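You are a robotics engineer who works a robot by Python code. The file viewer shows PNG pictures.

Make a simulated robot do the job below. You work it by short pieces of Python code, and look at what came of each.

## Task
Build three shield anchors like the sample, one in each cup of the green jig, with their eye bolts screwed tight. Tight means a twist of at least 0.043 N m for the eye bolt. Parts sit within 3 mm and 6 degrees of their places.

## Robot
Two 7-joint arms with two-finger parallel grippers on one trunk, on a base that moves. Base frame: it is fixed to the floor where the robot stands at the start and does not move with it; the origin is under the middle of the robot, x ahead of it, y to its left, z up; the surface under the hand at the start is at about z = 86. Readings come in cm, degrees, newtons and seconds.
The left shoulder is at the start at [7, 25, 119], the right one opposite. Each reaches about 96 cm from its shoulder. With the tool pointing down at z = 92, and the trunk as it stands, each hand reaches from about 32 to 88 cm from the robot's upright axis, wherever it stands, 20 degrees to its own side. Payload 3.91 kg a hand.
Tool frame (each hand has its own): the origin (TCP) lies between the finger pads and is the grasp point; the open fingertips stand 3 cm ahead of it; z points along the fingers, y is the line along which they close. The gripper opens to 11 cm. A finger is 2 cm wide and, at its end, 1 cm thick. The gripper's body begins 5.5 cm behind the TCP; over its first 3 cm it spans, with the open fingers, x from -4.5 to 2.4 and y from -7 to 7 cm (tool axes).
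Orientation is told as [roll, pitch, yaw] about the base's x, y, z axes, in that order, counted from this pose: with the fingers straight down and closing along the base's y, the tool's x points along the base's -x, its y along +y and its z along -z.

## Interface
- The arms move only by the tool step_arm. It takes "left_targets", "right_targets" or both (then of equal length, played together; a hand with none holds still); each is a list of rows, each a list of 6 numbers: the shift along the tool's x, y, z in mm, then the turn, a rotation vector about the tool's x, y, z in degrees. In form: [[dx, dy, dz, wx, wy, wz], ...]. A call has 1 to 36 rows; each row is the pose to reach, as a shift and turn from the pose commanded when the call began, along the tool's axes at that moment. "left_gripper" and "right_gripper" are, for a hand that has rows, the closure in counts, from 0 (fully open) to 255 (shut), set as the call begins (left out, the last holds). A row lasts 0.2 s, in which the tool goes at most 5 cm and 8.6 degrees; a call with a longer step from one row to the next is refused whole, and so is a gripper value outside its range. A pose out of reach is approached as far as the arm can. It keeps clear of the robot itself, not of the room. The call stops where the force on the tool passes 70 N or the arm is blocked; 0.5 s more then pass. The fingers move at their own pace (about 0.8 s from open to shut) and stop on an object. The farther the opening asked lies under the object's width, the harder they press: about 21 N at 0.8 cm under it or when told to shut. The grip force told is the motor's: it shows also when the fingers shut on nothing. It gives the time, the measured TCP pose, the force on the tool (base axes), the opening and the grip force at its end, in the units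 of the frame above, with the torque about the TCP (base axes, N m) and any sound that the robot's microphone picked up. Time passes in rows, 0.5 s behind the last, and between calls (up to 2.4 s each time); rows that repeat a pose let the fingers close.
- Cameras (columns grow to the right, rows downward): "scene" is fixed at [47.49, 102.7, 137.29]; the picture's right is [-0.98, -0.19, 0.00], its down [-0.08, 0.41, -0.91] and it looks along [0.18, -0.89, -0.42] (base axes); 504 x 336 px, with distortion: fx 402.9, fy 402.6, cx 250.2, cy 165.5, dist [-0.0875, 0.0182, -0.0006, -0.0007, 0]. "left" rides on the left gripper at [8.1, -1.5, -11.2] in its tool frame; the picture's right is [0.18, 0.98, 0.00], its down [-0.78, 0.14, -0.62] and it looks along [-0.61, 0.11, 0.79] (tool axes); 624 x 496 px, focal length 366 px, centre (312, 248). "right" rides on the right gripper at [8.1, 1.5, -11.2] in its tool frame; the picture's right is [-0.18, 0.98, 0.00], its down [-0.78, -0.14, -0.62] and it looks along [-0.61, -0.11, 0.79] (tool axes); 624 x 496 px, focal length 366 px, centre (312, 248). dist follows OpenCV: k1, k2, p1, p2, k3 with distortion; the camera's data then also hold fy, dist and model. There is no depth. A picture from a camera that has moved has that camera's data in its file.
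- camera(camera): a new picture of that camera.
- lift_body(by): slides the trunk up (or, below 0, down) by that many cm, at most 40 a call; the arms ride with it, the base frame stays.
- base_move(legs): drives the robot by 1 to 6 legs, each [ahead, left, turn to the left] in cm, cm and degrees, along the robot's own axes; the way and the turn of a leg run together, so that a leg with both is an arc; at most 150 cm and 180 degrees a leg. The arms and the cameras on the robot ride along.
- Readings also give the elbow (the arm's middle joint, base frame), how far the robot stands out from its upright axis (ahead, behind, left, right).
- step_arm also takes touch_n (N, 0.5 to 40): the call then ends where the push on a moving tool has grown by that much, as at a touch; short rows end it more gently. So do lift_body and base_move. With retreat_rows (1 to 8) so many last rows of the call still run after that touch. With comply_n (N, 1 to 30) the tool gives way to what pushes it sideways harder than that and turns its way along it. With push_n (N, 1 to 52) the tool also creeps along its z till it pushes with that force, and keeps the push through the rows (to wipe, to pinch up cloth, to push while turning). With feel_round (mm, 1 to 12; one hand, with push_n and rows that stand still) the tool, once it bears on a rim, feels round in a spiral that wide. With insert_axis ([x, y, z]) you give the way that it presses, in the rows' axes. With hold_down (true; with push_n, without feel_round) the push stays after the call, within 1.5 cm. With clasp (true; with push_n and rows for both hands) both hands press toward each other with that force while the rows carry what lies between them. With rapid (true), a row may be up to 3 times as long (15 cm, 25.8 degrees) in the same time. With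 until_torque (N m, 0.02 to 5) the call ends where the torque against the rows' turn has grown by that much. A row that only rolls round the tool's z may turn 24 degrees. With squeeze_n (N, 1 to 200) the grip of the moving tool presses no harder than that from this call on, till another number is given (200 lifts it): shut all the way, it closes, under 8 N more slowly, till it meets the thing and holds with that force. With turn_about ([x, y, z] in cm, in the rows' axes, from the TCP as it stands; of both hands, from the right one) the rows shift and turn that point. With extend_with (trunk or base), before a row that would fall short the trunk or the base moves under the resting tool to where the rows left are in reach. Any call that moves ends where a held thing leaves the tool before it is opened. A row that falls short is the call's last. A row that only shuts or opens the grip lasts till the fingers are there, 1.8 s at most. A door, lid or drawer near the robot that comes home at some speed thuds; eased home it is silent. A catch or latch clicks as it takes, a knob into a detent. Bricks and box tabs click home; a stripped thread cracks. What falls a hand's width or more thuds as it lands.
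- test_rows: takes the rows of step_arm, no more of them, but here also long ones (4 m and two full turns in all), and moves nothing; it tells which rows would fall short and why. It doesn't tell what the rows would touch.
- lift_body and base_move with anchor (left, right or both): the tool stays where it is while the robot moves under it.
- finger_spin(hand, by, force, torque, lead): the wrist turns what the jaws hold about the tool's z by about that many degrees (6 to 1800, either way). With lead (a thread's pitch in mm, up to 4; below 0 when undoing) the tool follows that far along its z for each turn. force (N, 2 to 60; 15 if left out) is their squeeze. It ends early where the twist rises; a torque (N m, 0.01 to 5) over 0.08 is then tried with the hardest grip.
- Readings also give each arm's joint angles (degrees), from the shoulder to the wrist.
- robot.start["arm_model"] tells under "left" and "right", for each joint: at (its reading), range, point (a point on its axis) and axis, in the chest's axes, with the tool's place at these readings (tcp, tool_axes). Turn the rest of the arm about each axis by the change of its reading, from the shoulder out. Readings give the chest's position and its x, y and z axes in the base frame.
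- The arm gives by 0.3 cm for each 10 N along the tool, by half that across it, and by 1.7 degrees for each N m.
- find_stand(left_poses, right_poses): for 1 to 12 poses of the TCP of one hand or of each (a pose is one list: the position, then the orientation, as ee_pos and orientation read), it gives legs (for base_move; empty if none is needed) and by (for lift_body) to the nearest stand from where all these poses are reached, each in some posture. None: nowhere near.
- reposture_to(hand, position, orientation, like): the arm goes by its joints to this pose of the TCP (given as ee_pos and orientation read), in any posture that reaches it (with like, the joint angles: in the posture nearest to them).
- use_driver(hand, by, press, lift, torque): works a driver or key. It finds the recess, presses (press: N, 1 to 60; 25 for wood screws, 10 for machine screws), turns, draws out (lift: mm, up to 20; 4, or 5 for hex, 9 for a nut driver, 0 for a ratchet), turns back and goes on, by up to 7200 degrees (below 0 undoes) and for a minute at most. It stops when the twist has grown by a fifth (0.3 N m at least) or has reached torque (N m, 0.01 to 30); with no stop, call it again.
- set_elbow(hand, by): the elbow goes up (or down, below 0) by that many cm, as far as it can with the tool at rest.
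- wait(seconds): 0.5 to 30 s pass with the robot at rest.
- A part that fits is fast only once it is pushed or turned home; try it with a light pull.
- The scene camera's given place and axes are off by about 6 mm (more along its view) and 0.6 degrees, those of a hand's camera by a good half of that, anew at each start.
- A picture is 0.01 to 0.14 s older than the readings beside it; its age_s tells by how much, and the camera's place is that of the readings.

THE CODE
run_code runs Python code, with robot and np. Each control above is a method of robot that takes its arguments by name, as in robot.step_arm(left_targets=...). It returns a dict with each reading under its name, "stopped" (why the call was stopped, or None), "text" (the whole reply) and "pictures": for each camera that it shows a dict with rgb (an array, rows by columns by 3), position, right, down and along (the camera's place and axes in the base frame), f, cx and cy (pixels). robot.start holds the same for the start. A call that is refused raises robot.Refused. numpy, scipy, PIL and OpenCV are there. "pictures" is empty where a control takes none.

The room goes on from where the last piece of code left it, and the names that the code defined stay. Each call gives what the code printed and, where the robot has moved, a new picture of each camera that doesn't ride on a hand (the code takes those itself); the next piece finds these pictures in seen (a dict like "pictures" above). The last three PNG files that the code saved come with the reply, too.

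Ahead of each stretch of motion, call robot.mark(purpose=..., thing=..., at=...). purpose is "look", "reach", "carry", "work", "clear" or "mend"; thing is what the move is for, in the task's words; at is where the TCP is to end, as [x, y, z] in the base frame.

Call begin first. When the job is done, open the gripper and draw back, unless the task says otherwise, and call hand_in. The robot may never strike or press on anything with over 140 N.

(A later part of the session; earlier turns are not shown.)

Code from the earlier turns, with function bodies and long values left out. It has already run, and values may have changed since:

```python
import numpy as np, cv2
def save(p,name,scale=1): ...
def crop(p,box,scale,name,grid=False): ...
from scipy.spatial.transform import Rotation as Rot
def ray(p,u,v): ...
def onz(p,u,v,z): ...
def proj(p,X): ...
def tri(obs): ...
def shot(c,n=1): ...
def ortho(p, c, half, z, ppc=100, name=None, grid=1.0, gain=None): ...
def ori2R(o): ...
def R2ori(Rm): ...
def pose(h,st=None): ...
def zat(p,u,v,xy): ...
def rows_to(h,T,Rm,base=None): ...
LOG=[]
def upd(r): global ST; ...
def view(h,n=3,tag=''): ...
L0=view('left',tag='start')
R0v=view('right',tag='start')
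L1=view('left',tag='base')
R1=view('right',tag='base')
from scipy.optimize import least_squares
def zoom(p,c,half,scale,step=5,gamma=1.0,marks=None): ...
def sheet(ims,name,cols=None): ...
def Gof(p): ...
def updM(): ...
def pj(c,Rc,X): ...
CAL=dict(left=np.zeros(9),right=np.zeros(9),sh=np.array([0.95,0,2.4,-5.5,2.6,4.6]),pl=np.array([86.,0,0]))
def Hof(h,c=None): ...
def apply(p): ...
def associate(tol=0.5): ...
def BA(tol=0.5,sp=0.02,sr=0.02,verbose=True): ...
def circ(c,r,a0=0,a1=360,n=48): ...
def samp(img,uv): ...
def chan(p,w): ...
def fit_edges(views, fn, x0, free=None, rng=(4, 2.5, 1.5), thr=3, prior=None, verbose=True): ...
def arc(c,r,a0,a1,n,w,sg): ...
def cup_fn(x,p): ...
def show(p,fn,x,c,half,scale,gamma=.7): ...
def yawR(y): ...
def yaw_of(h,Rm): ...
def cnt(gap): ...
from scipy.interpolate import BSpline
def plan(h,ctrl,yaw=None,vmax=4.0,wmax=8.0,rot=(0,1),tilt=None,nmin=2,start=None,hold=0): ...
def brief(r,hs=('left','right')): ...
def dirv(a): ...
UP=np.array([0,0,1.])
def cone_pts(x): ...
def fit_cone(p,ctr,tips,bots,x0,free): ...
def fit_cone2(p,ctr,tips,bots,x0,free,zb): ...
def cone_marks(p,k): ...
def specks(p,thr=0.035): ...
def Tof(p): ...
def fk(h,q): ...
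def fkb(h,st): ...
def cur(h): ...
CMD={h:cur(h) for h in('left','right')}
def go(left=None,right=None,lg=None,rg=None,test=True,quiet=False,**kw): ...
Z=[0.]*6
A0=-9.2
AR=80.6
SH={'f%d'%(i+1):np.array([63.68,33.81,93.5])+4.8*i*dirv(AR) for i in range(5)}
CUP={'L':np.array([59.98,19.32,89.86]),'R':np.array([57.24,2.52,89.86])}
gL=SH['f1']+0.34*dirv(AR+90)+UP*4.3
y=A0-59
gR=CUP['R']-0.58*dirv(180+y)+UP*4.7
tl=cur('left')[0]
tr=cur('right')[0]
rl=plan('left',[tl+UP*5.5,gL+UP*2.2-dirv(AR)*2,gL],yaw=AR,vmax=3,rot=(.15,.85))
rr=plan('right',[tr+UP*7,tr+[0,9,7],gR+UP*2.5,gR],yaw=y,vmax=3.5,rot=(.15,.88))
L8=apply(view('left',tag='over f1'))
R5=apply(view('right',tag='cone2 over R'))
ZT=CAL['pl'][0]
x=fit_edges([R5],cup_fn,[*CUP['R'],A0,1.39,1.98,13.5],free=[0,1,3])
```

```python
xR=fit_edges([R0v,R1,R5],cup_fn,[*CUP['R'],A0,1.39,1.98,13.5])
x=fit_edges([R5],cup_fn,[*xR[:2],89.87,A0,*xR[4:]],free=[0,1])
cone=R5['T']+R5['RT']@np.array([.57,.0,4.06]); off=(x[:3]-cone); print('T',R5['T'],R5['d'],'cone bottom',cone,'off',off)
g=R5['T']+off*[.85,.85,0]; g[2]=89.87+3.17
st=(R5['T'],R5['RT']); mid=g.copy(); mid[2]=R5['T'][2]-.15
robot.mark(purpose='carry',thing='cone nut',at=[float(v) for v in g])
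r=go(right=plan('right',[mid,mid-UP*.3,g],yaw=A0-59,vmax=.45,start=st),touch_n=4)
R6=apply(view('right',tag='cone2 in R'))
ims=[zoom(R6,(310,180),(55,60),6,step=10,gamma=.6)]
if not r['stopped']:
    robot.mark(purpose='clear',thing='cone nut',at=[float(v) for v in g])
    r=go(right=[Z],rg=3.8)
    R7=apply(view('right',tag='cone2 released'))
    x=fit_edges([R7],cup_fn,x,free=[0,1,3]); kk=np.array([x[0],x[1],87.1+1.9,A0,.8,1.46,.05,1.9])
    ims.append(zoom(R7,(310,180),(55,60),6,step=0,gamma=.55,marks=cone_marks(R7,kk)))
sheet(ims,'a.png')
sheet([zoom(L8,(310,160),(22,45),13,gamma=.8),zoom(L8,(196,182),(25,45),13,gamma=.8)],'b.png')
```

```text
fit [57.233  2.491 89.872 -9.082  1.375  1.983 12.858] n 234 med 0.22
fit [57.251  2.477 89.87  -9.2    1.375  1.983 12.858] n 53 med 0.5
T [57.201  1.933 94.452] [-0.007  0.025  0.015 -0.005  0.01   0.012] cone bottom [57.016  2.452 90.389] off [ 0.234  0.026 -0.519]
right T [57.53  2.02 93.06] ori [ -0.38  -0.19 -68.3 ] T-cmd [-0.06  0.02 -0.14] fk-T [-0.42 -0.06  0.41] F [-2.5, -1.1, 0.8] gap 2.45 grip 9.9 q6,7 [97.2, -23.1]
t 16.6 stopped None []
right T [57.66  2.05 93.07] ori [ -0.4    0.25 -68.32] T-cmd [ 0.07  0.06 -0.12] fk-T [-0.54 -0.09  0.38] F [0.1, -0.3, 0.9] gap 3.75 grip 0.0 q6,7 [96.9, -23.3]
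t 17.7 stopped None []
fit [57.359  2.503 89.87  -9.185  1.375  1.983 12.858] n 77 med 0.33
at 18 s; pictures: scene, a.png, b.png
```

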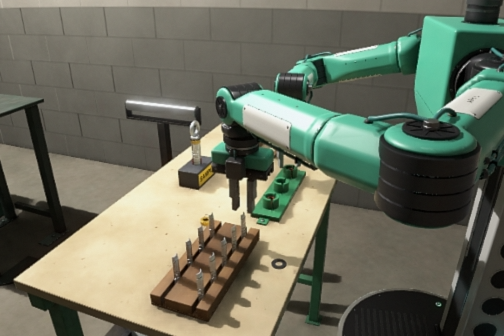

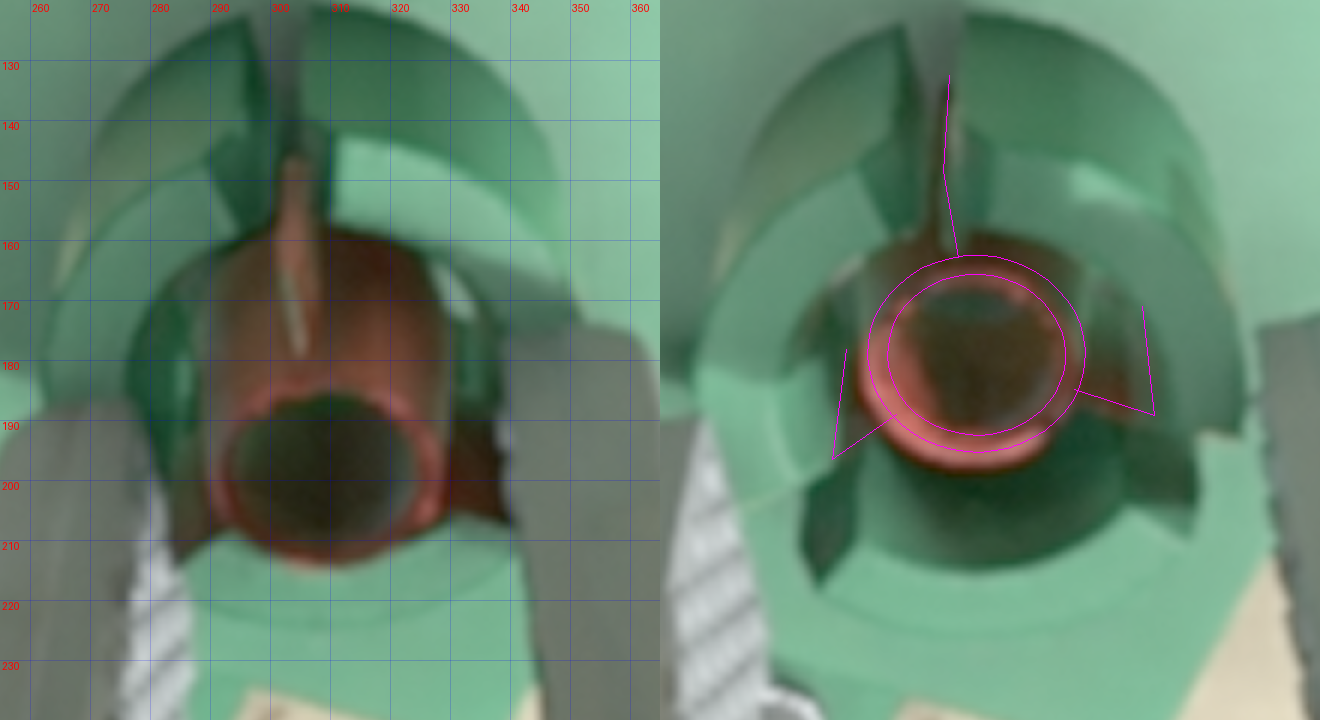

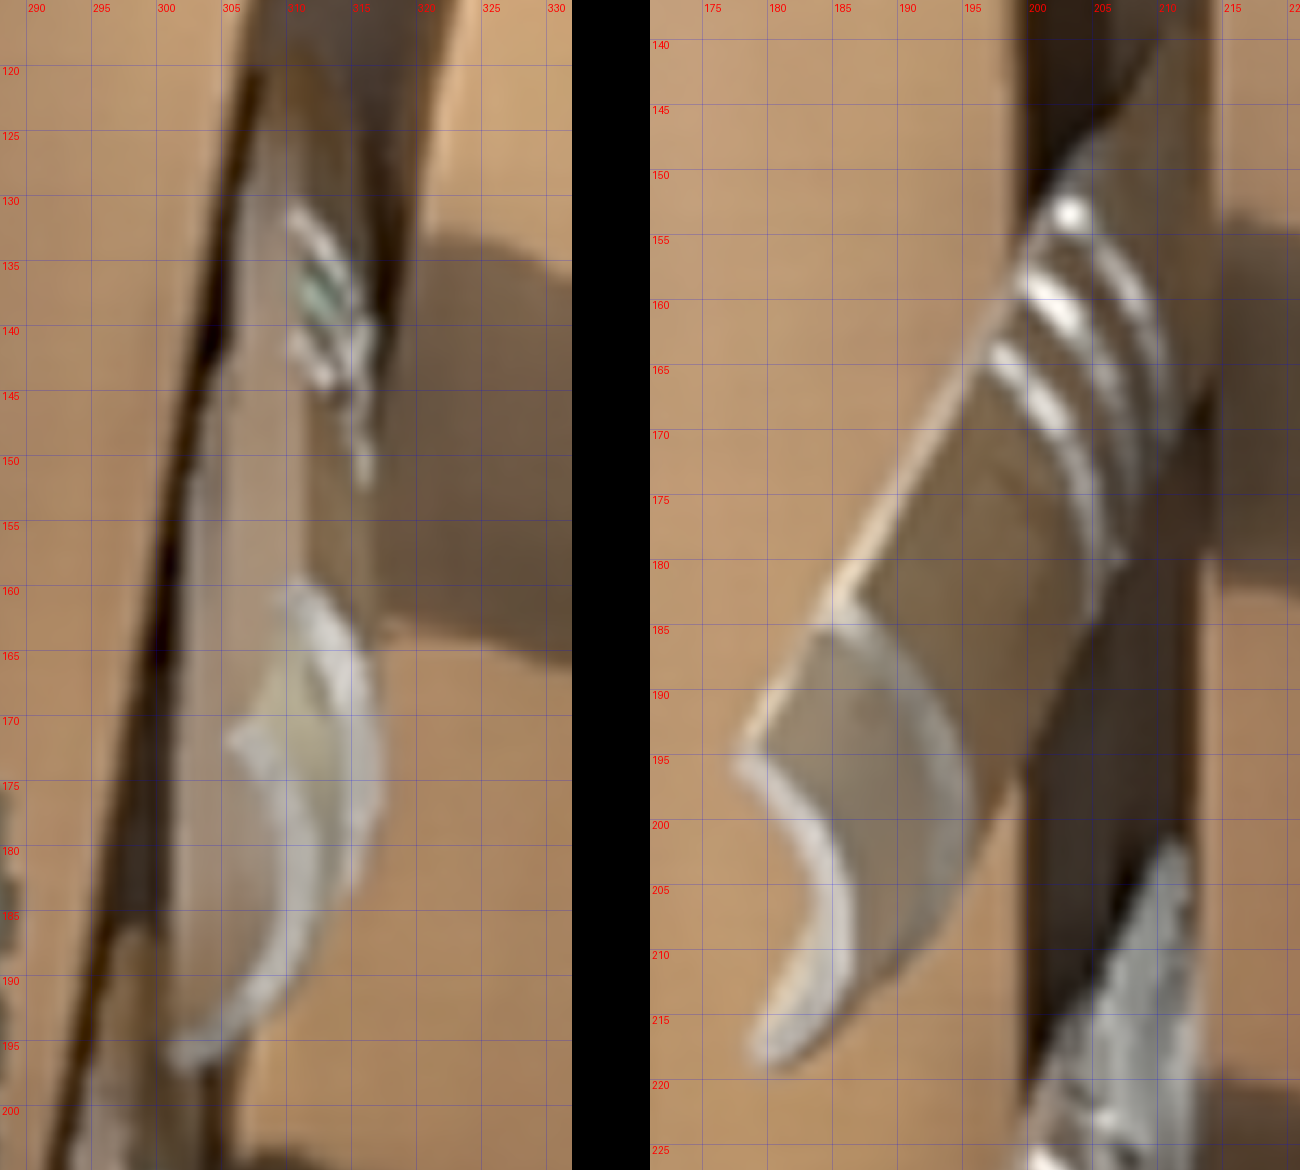

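```python
CUP['R']=np.array([57.24,2.49,89.87]); CUP['M']=(CUP['L']+CUP['R'])/2
# shield: cx,cy,ztop,phi, alpha, ri, rt, rn, R, hn, length
def sh_wire(x,Rm=np.eye(3),Lh=None):
    c=np.array(x[:3]); ph,al,ri,rt,rn,Rr,hn,Lh=x[3:11]
    def A(r,dz): return c+(circ([0,0,-dz],r,ph-al,ph+al,24))@Rm.T
    W=[A(ri,0),A(rt,0),A(rn,hn),A(Rr,hn),A(Rr,Lh)]
    for e in(0,-1):
        W.append(np.array([A(ri,Lh-2.0)[e],W[0][e],W[1][e],W[2][e],W[3][e],W[4][e]]))
    return W
def fit_sh(obs,x0,free):
    x=np.array(x0,float)
    def res(z):
        y=x.copy();y[free]=z; r=[]
        for p,k,e,uv in obs:
            W=sh_wire(y); Wk=(W[0]+W[1])/2 if k=='mid' else W[k]
            if e is None:
                q=proj(p,circ(y[:3]-UP*(0 if k in(0,1) else y[9]),y[5+k],y[3]-y[4],y[3]+y[4],400)); r.append([np.linalg.norm(q-uv,axis=1).min()])
            else: r.append(proj(p,Wk[e])[0]-uv)
        return np.concatenate(r)
    s=least_squares(res,x[free]); x[free]=s.x; print(x,np.round(s.fun,1)); return x
x0=[64.15,33.73,93.5,170.6,55,.8,.93,1.05,1.2,.9,7]
obs=[(L8,0,-1,(305.2,172)),(L8,1,-1,(307.3,170.8)),(L8,0,0,(300.8,195.3)),(L8,1,0,(303,197.2)),(L8,3,-1,(311,159.3)),(L8,3,None,(317.6,172)),(L8,3,None,(316,165)),(L8,3,None,(315.8,183)),(L8,2,None,(314.7,173)),(L8,1,None,(312.6,181)),(L8,0,None,(309.7,181)),
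     (L0,'mid',-1,(510,138.2)),(L0,'mid',0,(523.2,143.3)),(L1,'mid',-1,(582.5,5.3)),(L1,'mid',0,(597.2,13.2))]
xf=fit_sh(obs,x0,[0,1,2,3,4,5,6,7,8,9])
obs=[(L8,'mid',-1,(178,195.5)),(L8,'mid',0,(179.8,218.3)),(L8,3,-1,(186.3,182.6)),(L8,3,None,(196.1,198)),(L8,3,None,(193,189.5)),(L8,1,None,(186.8,208)),(L8,0,None,(183.5,207)),
     (L0,'mid',-1,(491.3,200.2)),(L0,'mid',0,(503,204.2)),(L1,'mid',-1,(550,97.2)),(L1,'mid',0,(563.5,103.3)),(L1,3,-1,(544,91))]
xb=fit_sh(obs,[70.4,35.2,*xf[2:]],[0,1,2,3,4,5,6,8,9])
sheet([zoom(L8,(310,155),(22,48),12,gamma=.8,marks=[proj(L8,w) for w in sh_wire(xf)]),zoom(L8,(196,175),(25,48),12,gamma=.8,marks=[proj(L8,w) for w in sh_wire(xb)])],'b.png')
```

```text
[ 64.194  33.719  93.497 171.094  53.456   0.786   0.921   1.032   1.185   0.832   7.   ] [-0.   0.1 -0.1 -0.5  0.3 -0.1 -0.7  0.2  0.3 -0.1  0.1  0.4  0.   0.   0.1  0.   0.3 -0.  -0.3 -0.3  0.2  0.2  0.2 -0.4]
[ 70.564  35.12   93.474 171.799  50.695   0.813   0.973   1.032   1.214   0.907   7.   ] [-0.2 -0.2 -0.3  0.1  0.4  0.   0.   0.1  0.2  0.2 -0.2  0.1 -0.3 -0.1  0.2  0.5  0.1 -0.3  0.   0.2]
at 18 s; pictures: b.png
```

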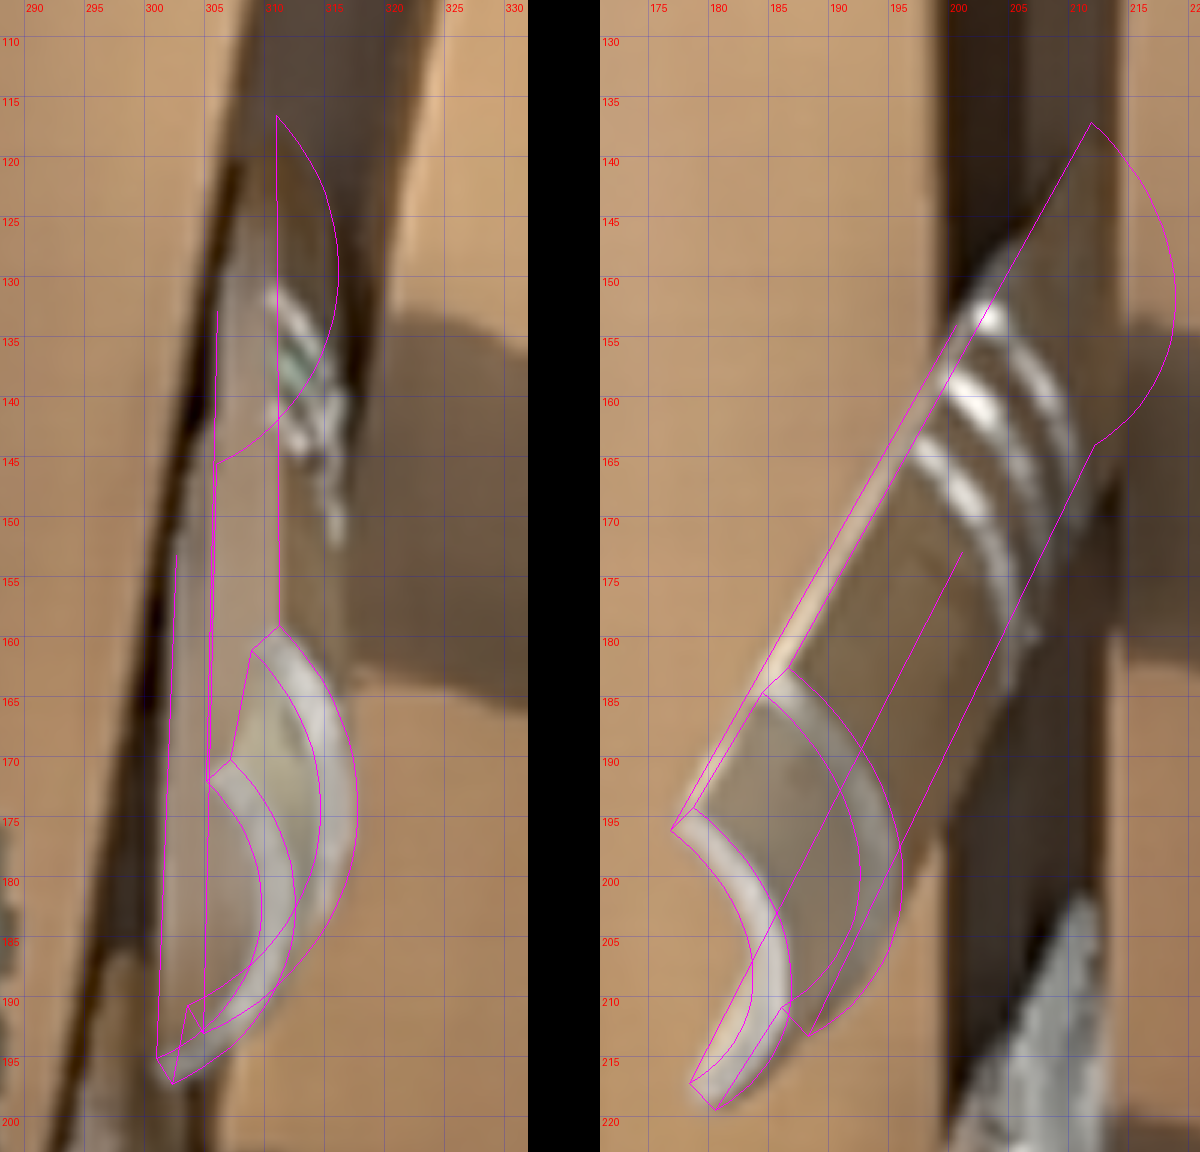

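```python
SHP=[53.,.79,.93,1.04,1.19,.85,6.8]
OBS={'sample':(81.5,7.2,2.6,104.6),'sblock':(81.5,7.2,5.6,91.2),'bolt1':(71.4,-16.9,2.3,98.6),'bolt2':(70.1,-24.6,2.3,98.6),'bolt3':(68.8,-32.3,2.3,98.6)}
for i in range(7): OBS['brack%d'%i]=(71.8-.53*i,-14.7-3.3*i,2.6,89.8)
for k,v in CUP.items(): OBS['cup'+k]=(v[0],v[1],2.0,89.9)
for k,v in SH.items(): OBS[k]=(v[0]-.3,v[1],1.0,93.5)
for i in range(8):
    for j in range(4): OBS['srack%d%d'%(i,j)]=(*(np.array([62.3,32.8,0])+dirv(AR)*3.2*i+dirv(AR-90)*2.7*j)[:2],1.6,88.4)
def hand_pts(gap,held=None):
    Pn=[]
    for s in(-1,1):
        for z,th in((3,1),(2,1),(1,1.8),(-1,2.0),(-3,2.4),(-5,2.6)):
            for x in(-1,0,1):
                for y in(gap/2,gap/2+th): Pn.append((x,s*y,z))
    for z in(-5.5,-7,-9):
        for x in np.linspace(-4.5,2.4,5):
            for y in np.linspace(-7,7,9): Pn.append((x,y,z))
    for x in(5,7,9,10.5):
        for y in(-4,-2,0,2,4): Pn.append((x,y,-9))
    return np.array(Pn+list(held or []),float)
def clear(h,rows,gap,held=None,skip=(),start=None):
    t0,Rs=start or CMD[h]; Pn=hand_pts(gap,held); rr=np.array([Z]+rows); best={}
    for a,b in zip(rr[:-1],rr[1:]):
        ra,rb=Rot.from_rotvec(a[3:],degrees=True),Rot.from_rotvec(b[3:],degrees=True)
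        for f in(.25,.5,.75,1):
            Rm=Rs@(ra*Rot.from_rotvec((ra.inv()*rb).as_rotvec()*f)).as_matrix(); X=t0+Rs@(a[:3]*(1-f)+b[:3]*f)/10+Pn@Rm.T
            for k,(x,y,r_,zt) in OBS.items():
                if k.startswith(tuple(skip)): continue
                dr=np.hypot(X[:,0]-x,X[:,1]-y)-r_; dz=X[:,2]-zt
                d=np.where((dr>0)&(dz>0),np.hypot(dr,dz),np.maximum(dr,dz)).min(); best[k]=min(best.get(k,99),d)
    o=sorted(best.items(),key=lambda kv:kv[1])[:3]; print(h,'clear',[(k,round(float(v),1)) for k,v in o]); return o[0][1]
ALPHA=0.25
def go(left=None,right=None,lg=None,rg=None,test=True,quiet=False,**kw):
    a={}; n=max(len(left or []),len(right or []))
    if left: a['left_targets']=left+[left[-1]]*(n-len(left))
    if right: a['right_targets']=right+[right[-1]]*(n-len(right))
    if test:
        tx=robot.test_rows(**a)['text']
        if 'every row is in reach' not in tx or 'short' in tx: raise RuntimeError(tx)
    if lg is not None: a['left_gripper']=cnt(lg)
    if rg is not None: a['right_gripper']=cnt(rg)
    r=upd(robot.step_arm(**a,**kw)); hs=[h for h in('left','right') if h+'_targets' in a]
    for h in hs:
        t,Rm=CMD[h]; w=np.array(a[h+'_targets'][-1]); t,Rm=t+Rm@w[:3]/10,Rm@Rot.from_rotvec(w[3:],degrees=True).as_matrix()
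        T,RT=cur(h); e=T-t; eo=Rot.from_matrix(RT@Rm.T).as_rotvec(degrees=True)
        if r['stopped'] or 'push_n' in kw or np.linalg.norm(e)>0.6: CMD[h]=(T,RT)
        else: CMD[h]=(t+ALPHA*e,Rot.from_rotvec(eo*0.15,degrees=True).as_matrix()@Rm)
        LOG[-1][h+'_e']=(e,eo)
        if not quiet: print(h,'T',np.round(T,2),'ori',np.round(R2ori(RT),2),'T-cmd',np.round(e,2),np.round(eo,2),'F',r[h+'_force'],'gap',r[h+'_finger_gap'],'grip',r[h+'_grasp_force'],'q6,7',r[h+'_joint angles'][5:])
    known=('time','left_','right_','trunk','robot x','stands','chest','left joints allow','right joints allow')
    ex=[l for l in r['text'].split('\n') if not l.startswith(known)]
    if not quiet or r['stopped'] or ex: print('t',r['time'],'stopped',r['stopped'],ex)
    return r
def st_(h,T=None,rho=.5):
    t,Rm=CMD[h]; return (t if T is None else t+rho*(T-t)),Rm
for h in CMD: print(h,CMD[h][0],R2ori(CMD[h][1]))
SA={'f%d'%(i+1):np.array([64.19,33.72,93.49])+4.8*i*dirv(AR) for i in range(5)}
SA.update({'b%d'%(i+1):np.array([70.52,35.13,93.49])+4.8*i*dirv(AR) for i in range(4)})
DEP=1.45
gL=SA['f1']+0.83*dirv(AR+90)+UP*(3-DEP)
rl=plan('left',[gL+UP*2,gL],yaw=80.8,vmax=1.2,start=st_('left',L8['T']))
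c1=onz(R1,227.6,311.9,ZT+1.9); print(c1)
gR=c1+0.5*dirv(180-75)+UP*5.0; tr=CMD['right'][0]
rr=plan('right',[tr+[0,-1,10],[68,-16,107],[gR[0],gR[1],106],gR],yaw=-75,vmax=4.2,start=st_('right'))
print(len(rr)); clear('right',rr,3.8,skip=('cupR',))
print(robot.test_rows(right_targets=rr)['text'])
```

```text
left [63.439 34.073 97.811] [ 0.035  0.019 80.753]
right [57.591  1.994 93.195] [ -0.179   0.176 -68.523]
[ 82.825 -37.504  87.785]
16
right clear [('bolt1', 4.0), ('bolt2', 4.1), ('bolt3', 5.1)]
every row is in reach
at 18 s; pictures: scene
```

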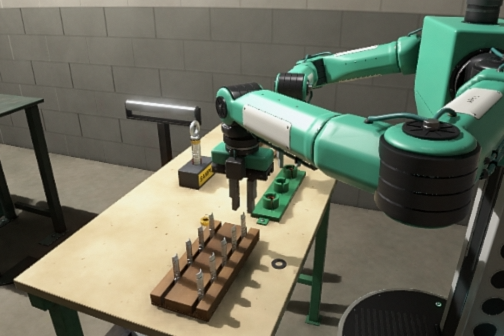

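```python
robot.mark(purpose='reach',thing='far cone nut and first shield',at=[float(v) for v in gR])
r=go([Z]*(len(rr)-len(rl))+rl,rr)
L9=apply(view('left',tag='at f1')); R8=apply(view('right',tag='over cone1'))
BA(0.3,sp=0.05,sr=0.05,verbose=False)
print(L9['T'],L9['d'],len(L9['sp']),R8['T'],R8['d'],len(R8['sp']),gL)
sheet([zoom(L9,(312,190),(35,60),9,gamma=.8,marks=[proj(L9,w) for w in sh_wire([*SA['f1'],170.8,*SHP])]),zoom(R8,(310,160),(40,60),9,gamma=.8)],'a.png'); save(R8,'b.png',2)
```

```text
left T [63.29 33.77 94.96] ori [ 0.09  0.13 80.57] T-cmd [-0.11 -0.16 -0.16] [-0.11  0.11 -0.23] F [-0.7, 0.7, -0.1] gap 2.15 grip 0.0 q6,7 [85.7, -51.5]
right T [ 82.79 -37.02  92.9 ] ori [ -0.08  -0.15 -74.52] T-cmd [0.09 0.   0.11] [-0.17  0.04  0.48] F [0.4, 0.5, 0.3] gap 3.75 grip 0.0 q6,7 [88.0, -81.5]
t 22.0 stopped None []
[63.386 33.769 94.955] [ 0.073  0.011  0.013 -0.003 -0.001 -0.006] 9 [ 82.753 -37.033  92.913] [ 0. -0.  0. -0.  0. -0.] 6 [63.371 33.856 95.04 ]
at 22 s; pictures: scene, a.png, b.png
```

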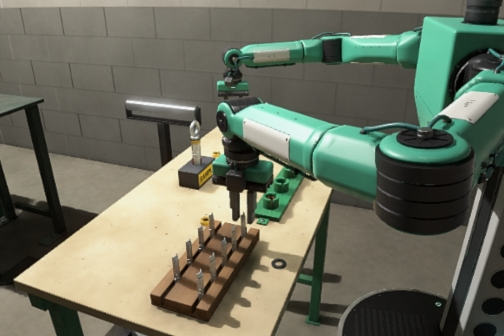

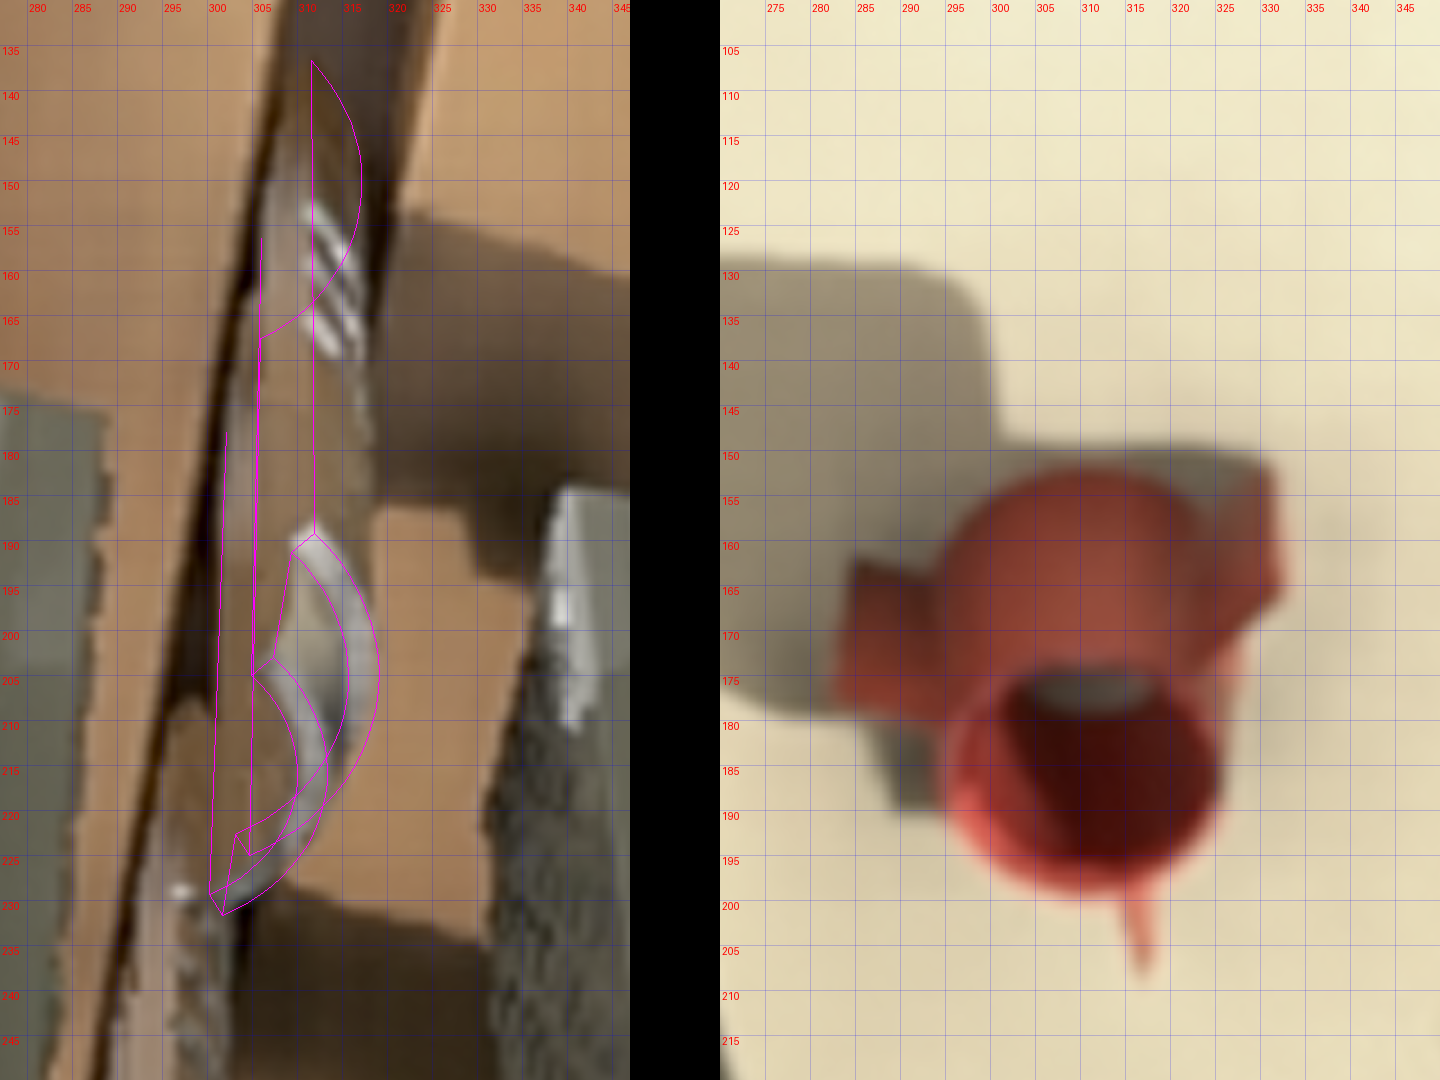

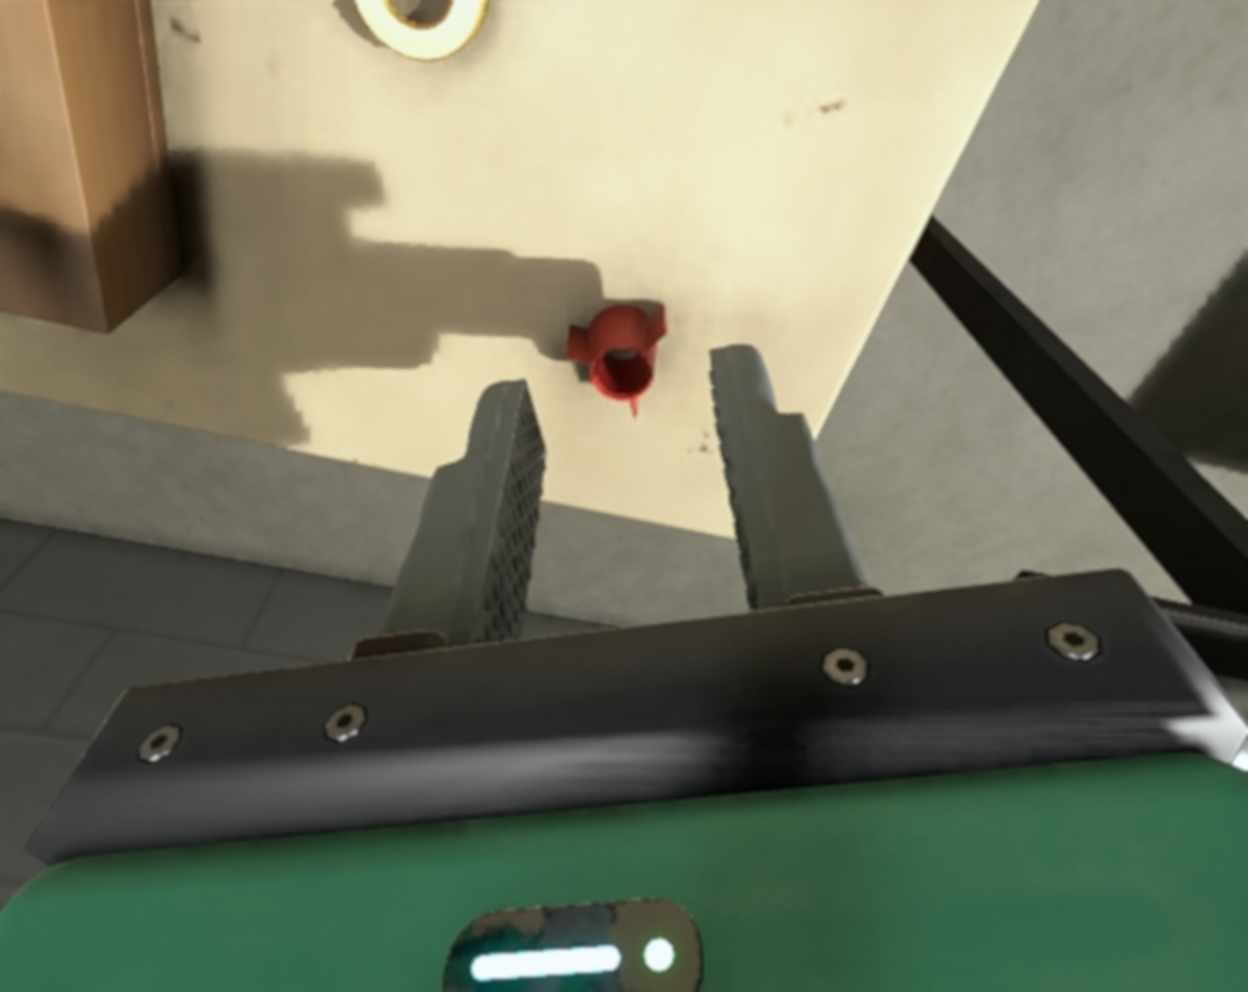

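```python
k1=fit_cone2(R8,(309.8,185.3),[(282,178.5),(333,166.5),(317,209)],[(284,161.8),(331,150.8)],[82.8,-37.5,0,45,.8,1.46,.05,1.9],[0,1,3,5,6,7],ZT)
yR=k1[3]-120; gR=np.array([k1[0],k1[1],ZT+1.1+3])+0.5*dirv(180+yR)
robot.mark(purpose='reach',thing='far cone nut and first shield',at=[float(v) for v in gR])
rr=plan('right',[gR+UP*1.8,gR],yaw=yR,vmax=1.2,start=st_('right',R8['T']))
r=go([Z],rr,lg=0,squeeze_n=10)
R9=apply(view('right',tag='at cone1')); L10=apply(view('left',tag='f1 held'))
print(gR,R9['RT'].T@(k1[:3]-R9['T']))
sheet([zoom(L10,(312,190),(35,60),9,gamma=.8,marks=[proj(L10,w) for w in sh_wire([*SA['f1'],170.8,*SHP])]),zoom(R9,(310,200),(50,60),9,gamma=.8,marks=cone_marks(R9,k1))],'a.png')
```

```text
[ 82.74  -37.486  87.685  49.353   0.8     1.445  -0.001   1.8  ] [ 0.7 -0.  -0.1 -0.6 -0.6  0.1  0.2  0.5 -0.  -0.1 -0.2  0.1]
left T [63.33 33.79 94.98] ori [ 0.03  0.07 80.63] T-cmd [-0.04 -0.1  -0.1 ] [-0.05  0.02 -0.14] F [-0.3, 1.0, 2.5] gap 0.61 grip 8.8 q6,7 [85.7, -51.4]
right T [ 82.72 -37.13  90.08] ori [  0.    -0.12 -70.5 ] T-cmd [ 0.17 -0.12  0.15] [-0.11 -0.04  0.15] F [-0.2, 0.0, -0.2] gap 3.75 grip 0.1 q6,7 [85.2, -85.9]
t 23.1 stopped None []
[ 82.574 -37.014  89.985] [-0.334 -0.104  2.398]
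at 23 s; pictures: scene, a.png
```

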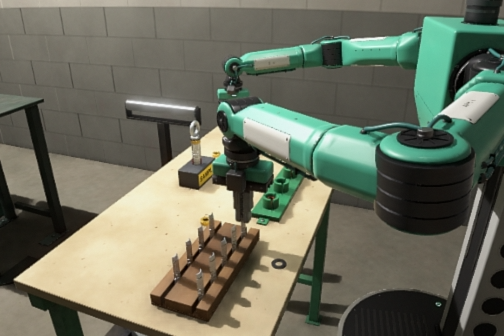

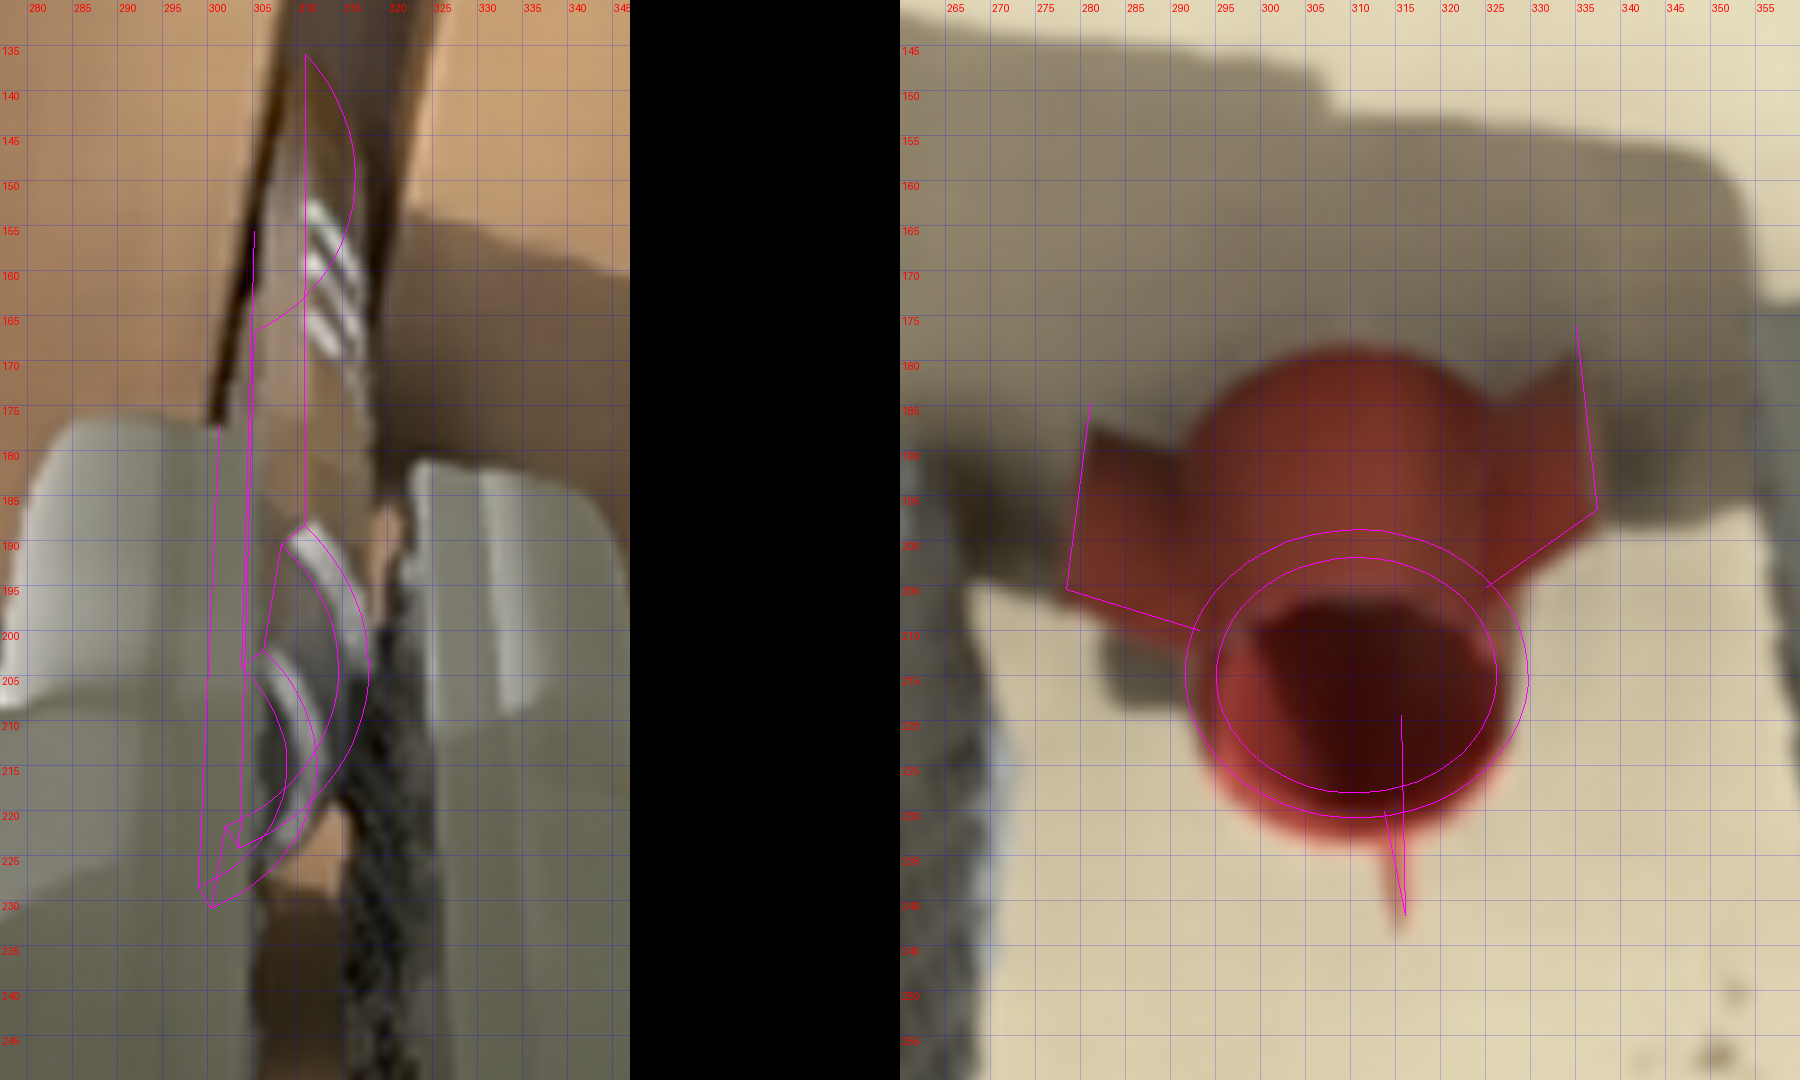

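```python
def plan2(h,goal,yaw=None,pre=0,post=0,via=(),k0=2.0,k1=2.0,vmax=4.0,vend=1.5,wmax=8.0,start=None,rot=None,tilt=None):
    """straight up by pre, a smooth arc (through control points via), straight down by post"""
    t0,Rs=start or CMD[h]; y0=yaw_of(h,Rs); yaw=y0 if yaw is None else yaw; goal=np.array(goal,float)
    a=t0+UP*pre; b=goal+UP*post
    C=np.array([a]+([a+UP*k0] if k0 else [])+[np.array(v,float) for v in via]+([b+UP*k1] if k1 else [])+[b]); k=min(3,len(C)-1)
    kn=np.r_[[0]*k,np.linspace(0,1,len(C)-k+1),[1]*k]; X=BSpline(kn,C,k)(np.linspace(0,1,300))
    X=np.vstack([np.linspace(t0,a,30)[:-1],X,np.linspace(b,goal,30)[1:]])
    s=np.r_[0,np.cumsum(np.linalg.norm(np.diff(X,axis=0),axis=1)+1e-9)]; su=np.linspace(0,s[-1],400); X=np.stack([np.interp(su,s,X[:,j]) for j in range(3)],1); s=su
    r0,r1=(pre,s[-1]-post) if rot is None else (rot[0]*s[-1],rot[1]*s[-1])
    f=np.clip((s-r0)/(r1-r0),0,1); f=0.7*f+0.3*f*f*(3-2*f)
    v=np.minimum(vmax,np.sqrt(vend**2+2.2*np.minimum(np.clip(s-pre*.5,0,None),np.clip(s[-1]-post*.5-s,0,None))))[1:]
    cost=np.r_[0,np.cumsum(np.maximum(np.diff(s)/v,np.abs(np.diff(f)*(yaw-y0))/wmax))]
    n=max(1,int(np.ceil(cost[-1]))); g=np.arange(1,n+1)/n*cost[-1]
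    e0=Rot.from_matrix(Rs@yawR(y0).T).as_rotvec(); e1=np.zeros(3) if tilt is None else np.radians(tilt)
    rows=[];pts=[]
    for gi in g:
        x=np.array([np.interp(gi,cost,X[:,j]) for j in range(3)]); ff=np.interp(gi,cost,f)
        Rm=Rot.from_rotvec(e0*(1-ff)+e1*ff).as_matrix()@yawR(y0+ff*(yaw-y0))
        rows.append([float(q) for q in list(Rs.T@(x-t0)*10)+list(Rot.from_matrix(Rs.T@Rm).as_rotvec(degrees=True))]); pts.append(x)
    plan2.pts=np.array(pts); return rows
def fl(v): return [float(q) for q in v]
r=go(right=[[0,-0.8,0.5,0,0,0]],rg=0,squeeze_n=10)
R10=apply(view('right',tag='cone1 held'))
SHELD=[(x,y,z) for x in(-1,1) for y in(-.4,.4) for z in(4,6,8.3)]
g=CUP['R']+0.81*dirv(290.8); g[2]=98.6
robot.mark(purpose='carry',thing='shield',at=fl(g))
rl=plan2('left',g,yaw=200.8,pre=2.4,post=0.8,k0=3.5,k1=2); print(len(rl),plan2.pts[:5])
del OBS['f1']
assert clear('left',rl,0.6,SHELD,skip=('srack',))>0.3
r=go(rl)
L11=apply(view('left',tag='f1 over R'))
BA(0.3,sp=0.05,sr=0.05,verbose=False); print(L11['T'],L11['d'],len(L11['sp']))
save(L11,'b.png',2)
sheet([zoom(L11,(310,165),(50,65),8,gamma=.7),zoom(R10,(310,200),(45,65),8,gamma=.8)],'a.png')
```

```text
right T [ 82.72 -37.14  89.98] ori [ -0.13  -0.02 -70.55] T-cmd [ 0.2  -0.08  0.06] [-0.04  0.13  0.07] F [0.1, -0.2, -0.4] gap 2.5 grip 10.2 q6,7 [85.4, -85.9]
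t 24.5 stopped None []
18 [[63.364 33.866 96.512]
 [63.23  33.127 98.326]
 [62.79  30.709 99.149]
 [62.383 28.467 99.576]
 [62.004 26.379 99.862]]
left clear [('cupR', 0.4), ('cupL', 2.1), ('cupM', 2.3)]
left T [57.35  1.63 98.59] ori [   0.46   -0.17 -159.39] T-cmd [-0.18 -0.1  -0.01] [-0.49 -0.01 -0.19] F [0.4, 0.5, -0.6] gap 0.61 grip 8.7 q6,7 [90.8, 110.2]
t 28.7 stopped None []
[57.354  1.683 98.615] [-0.007  0.024  0.02   0.009  0.003  0.01 ] 13
at 29 s; pictures: scene, b.png, a.png
```

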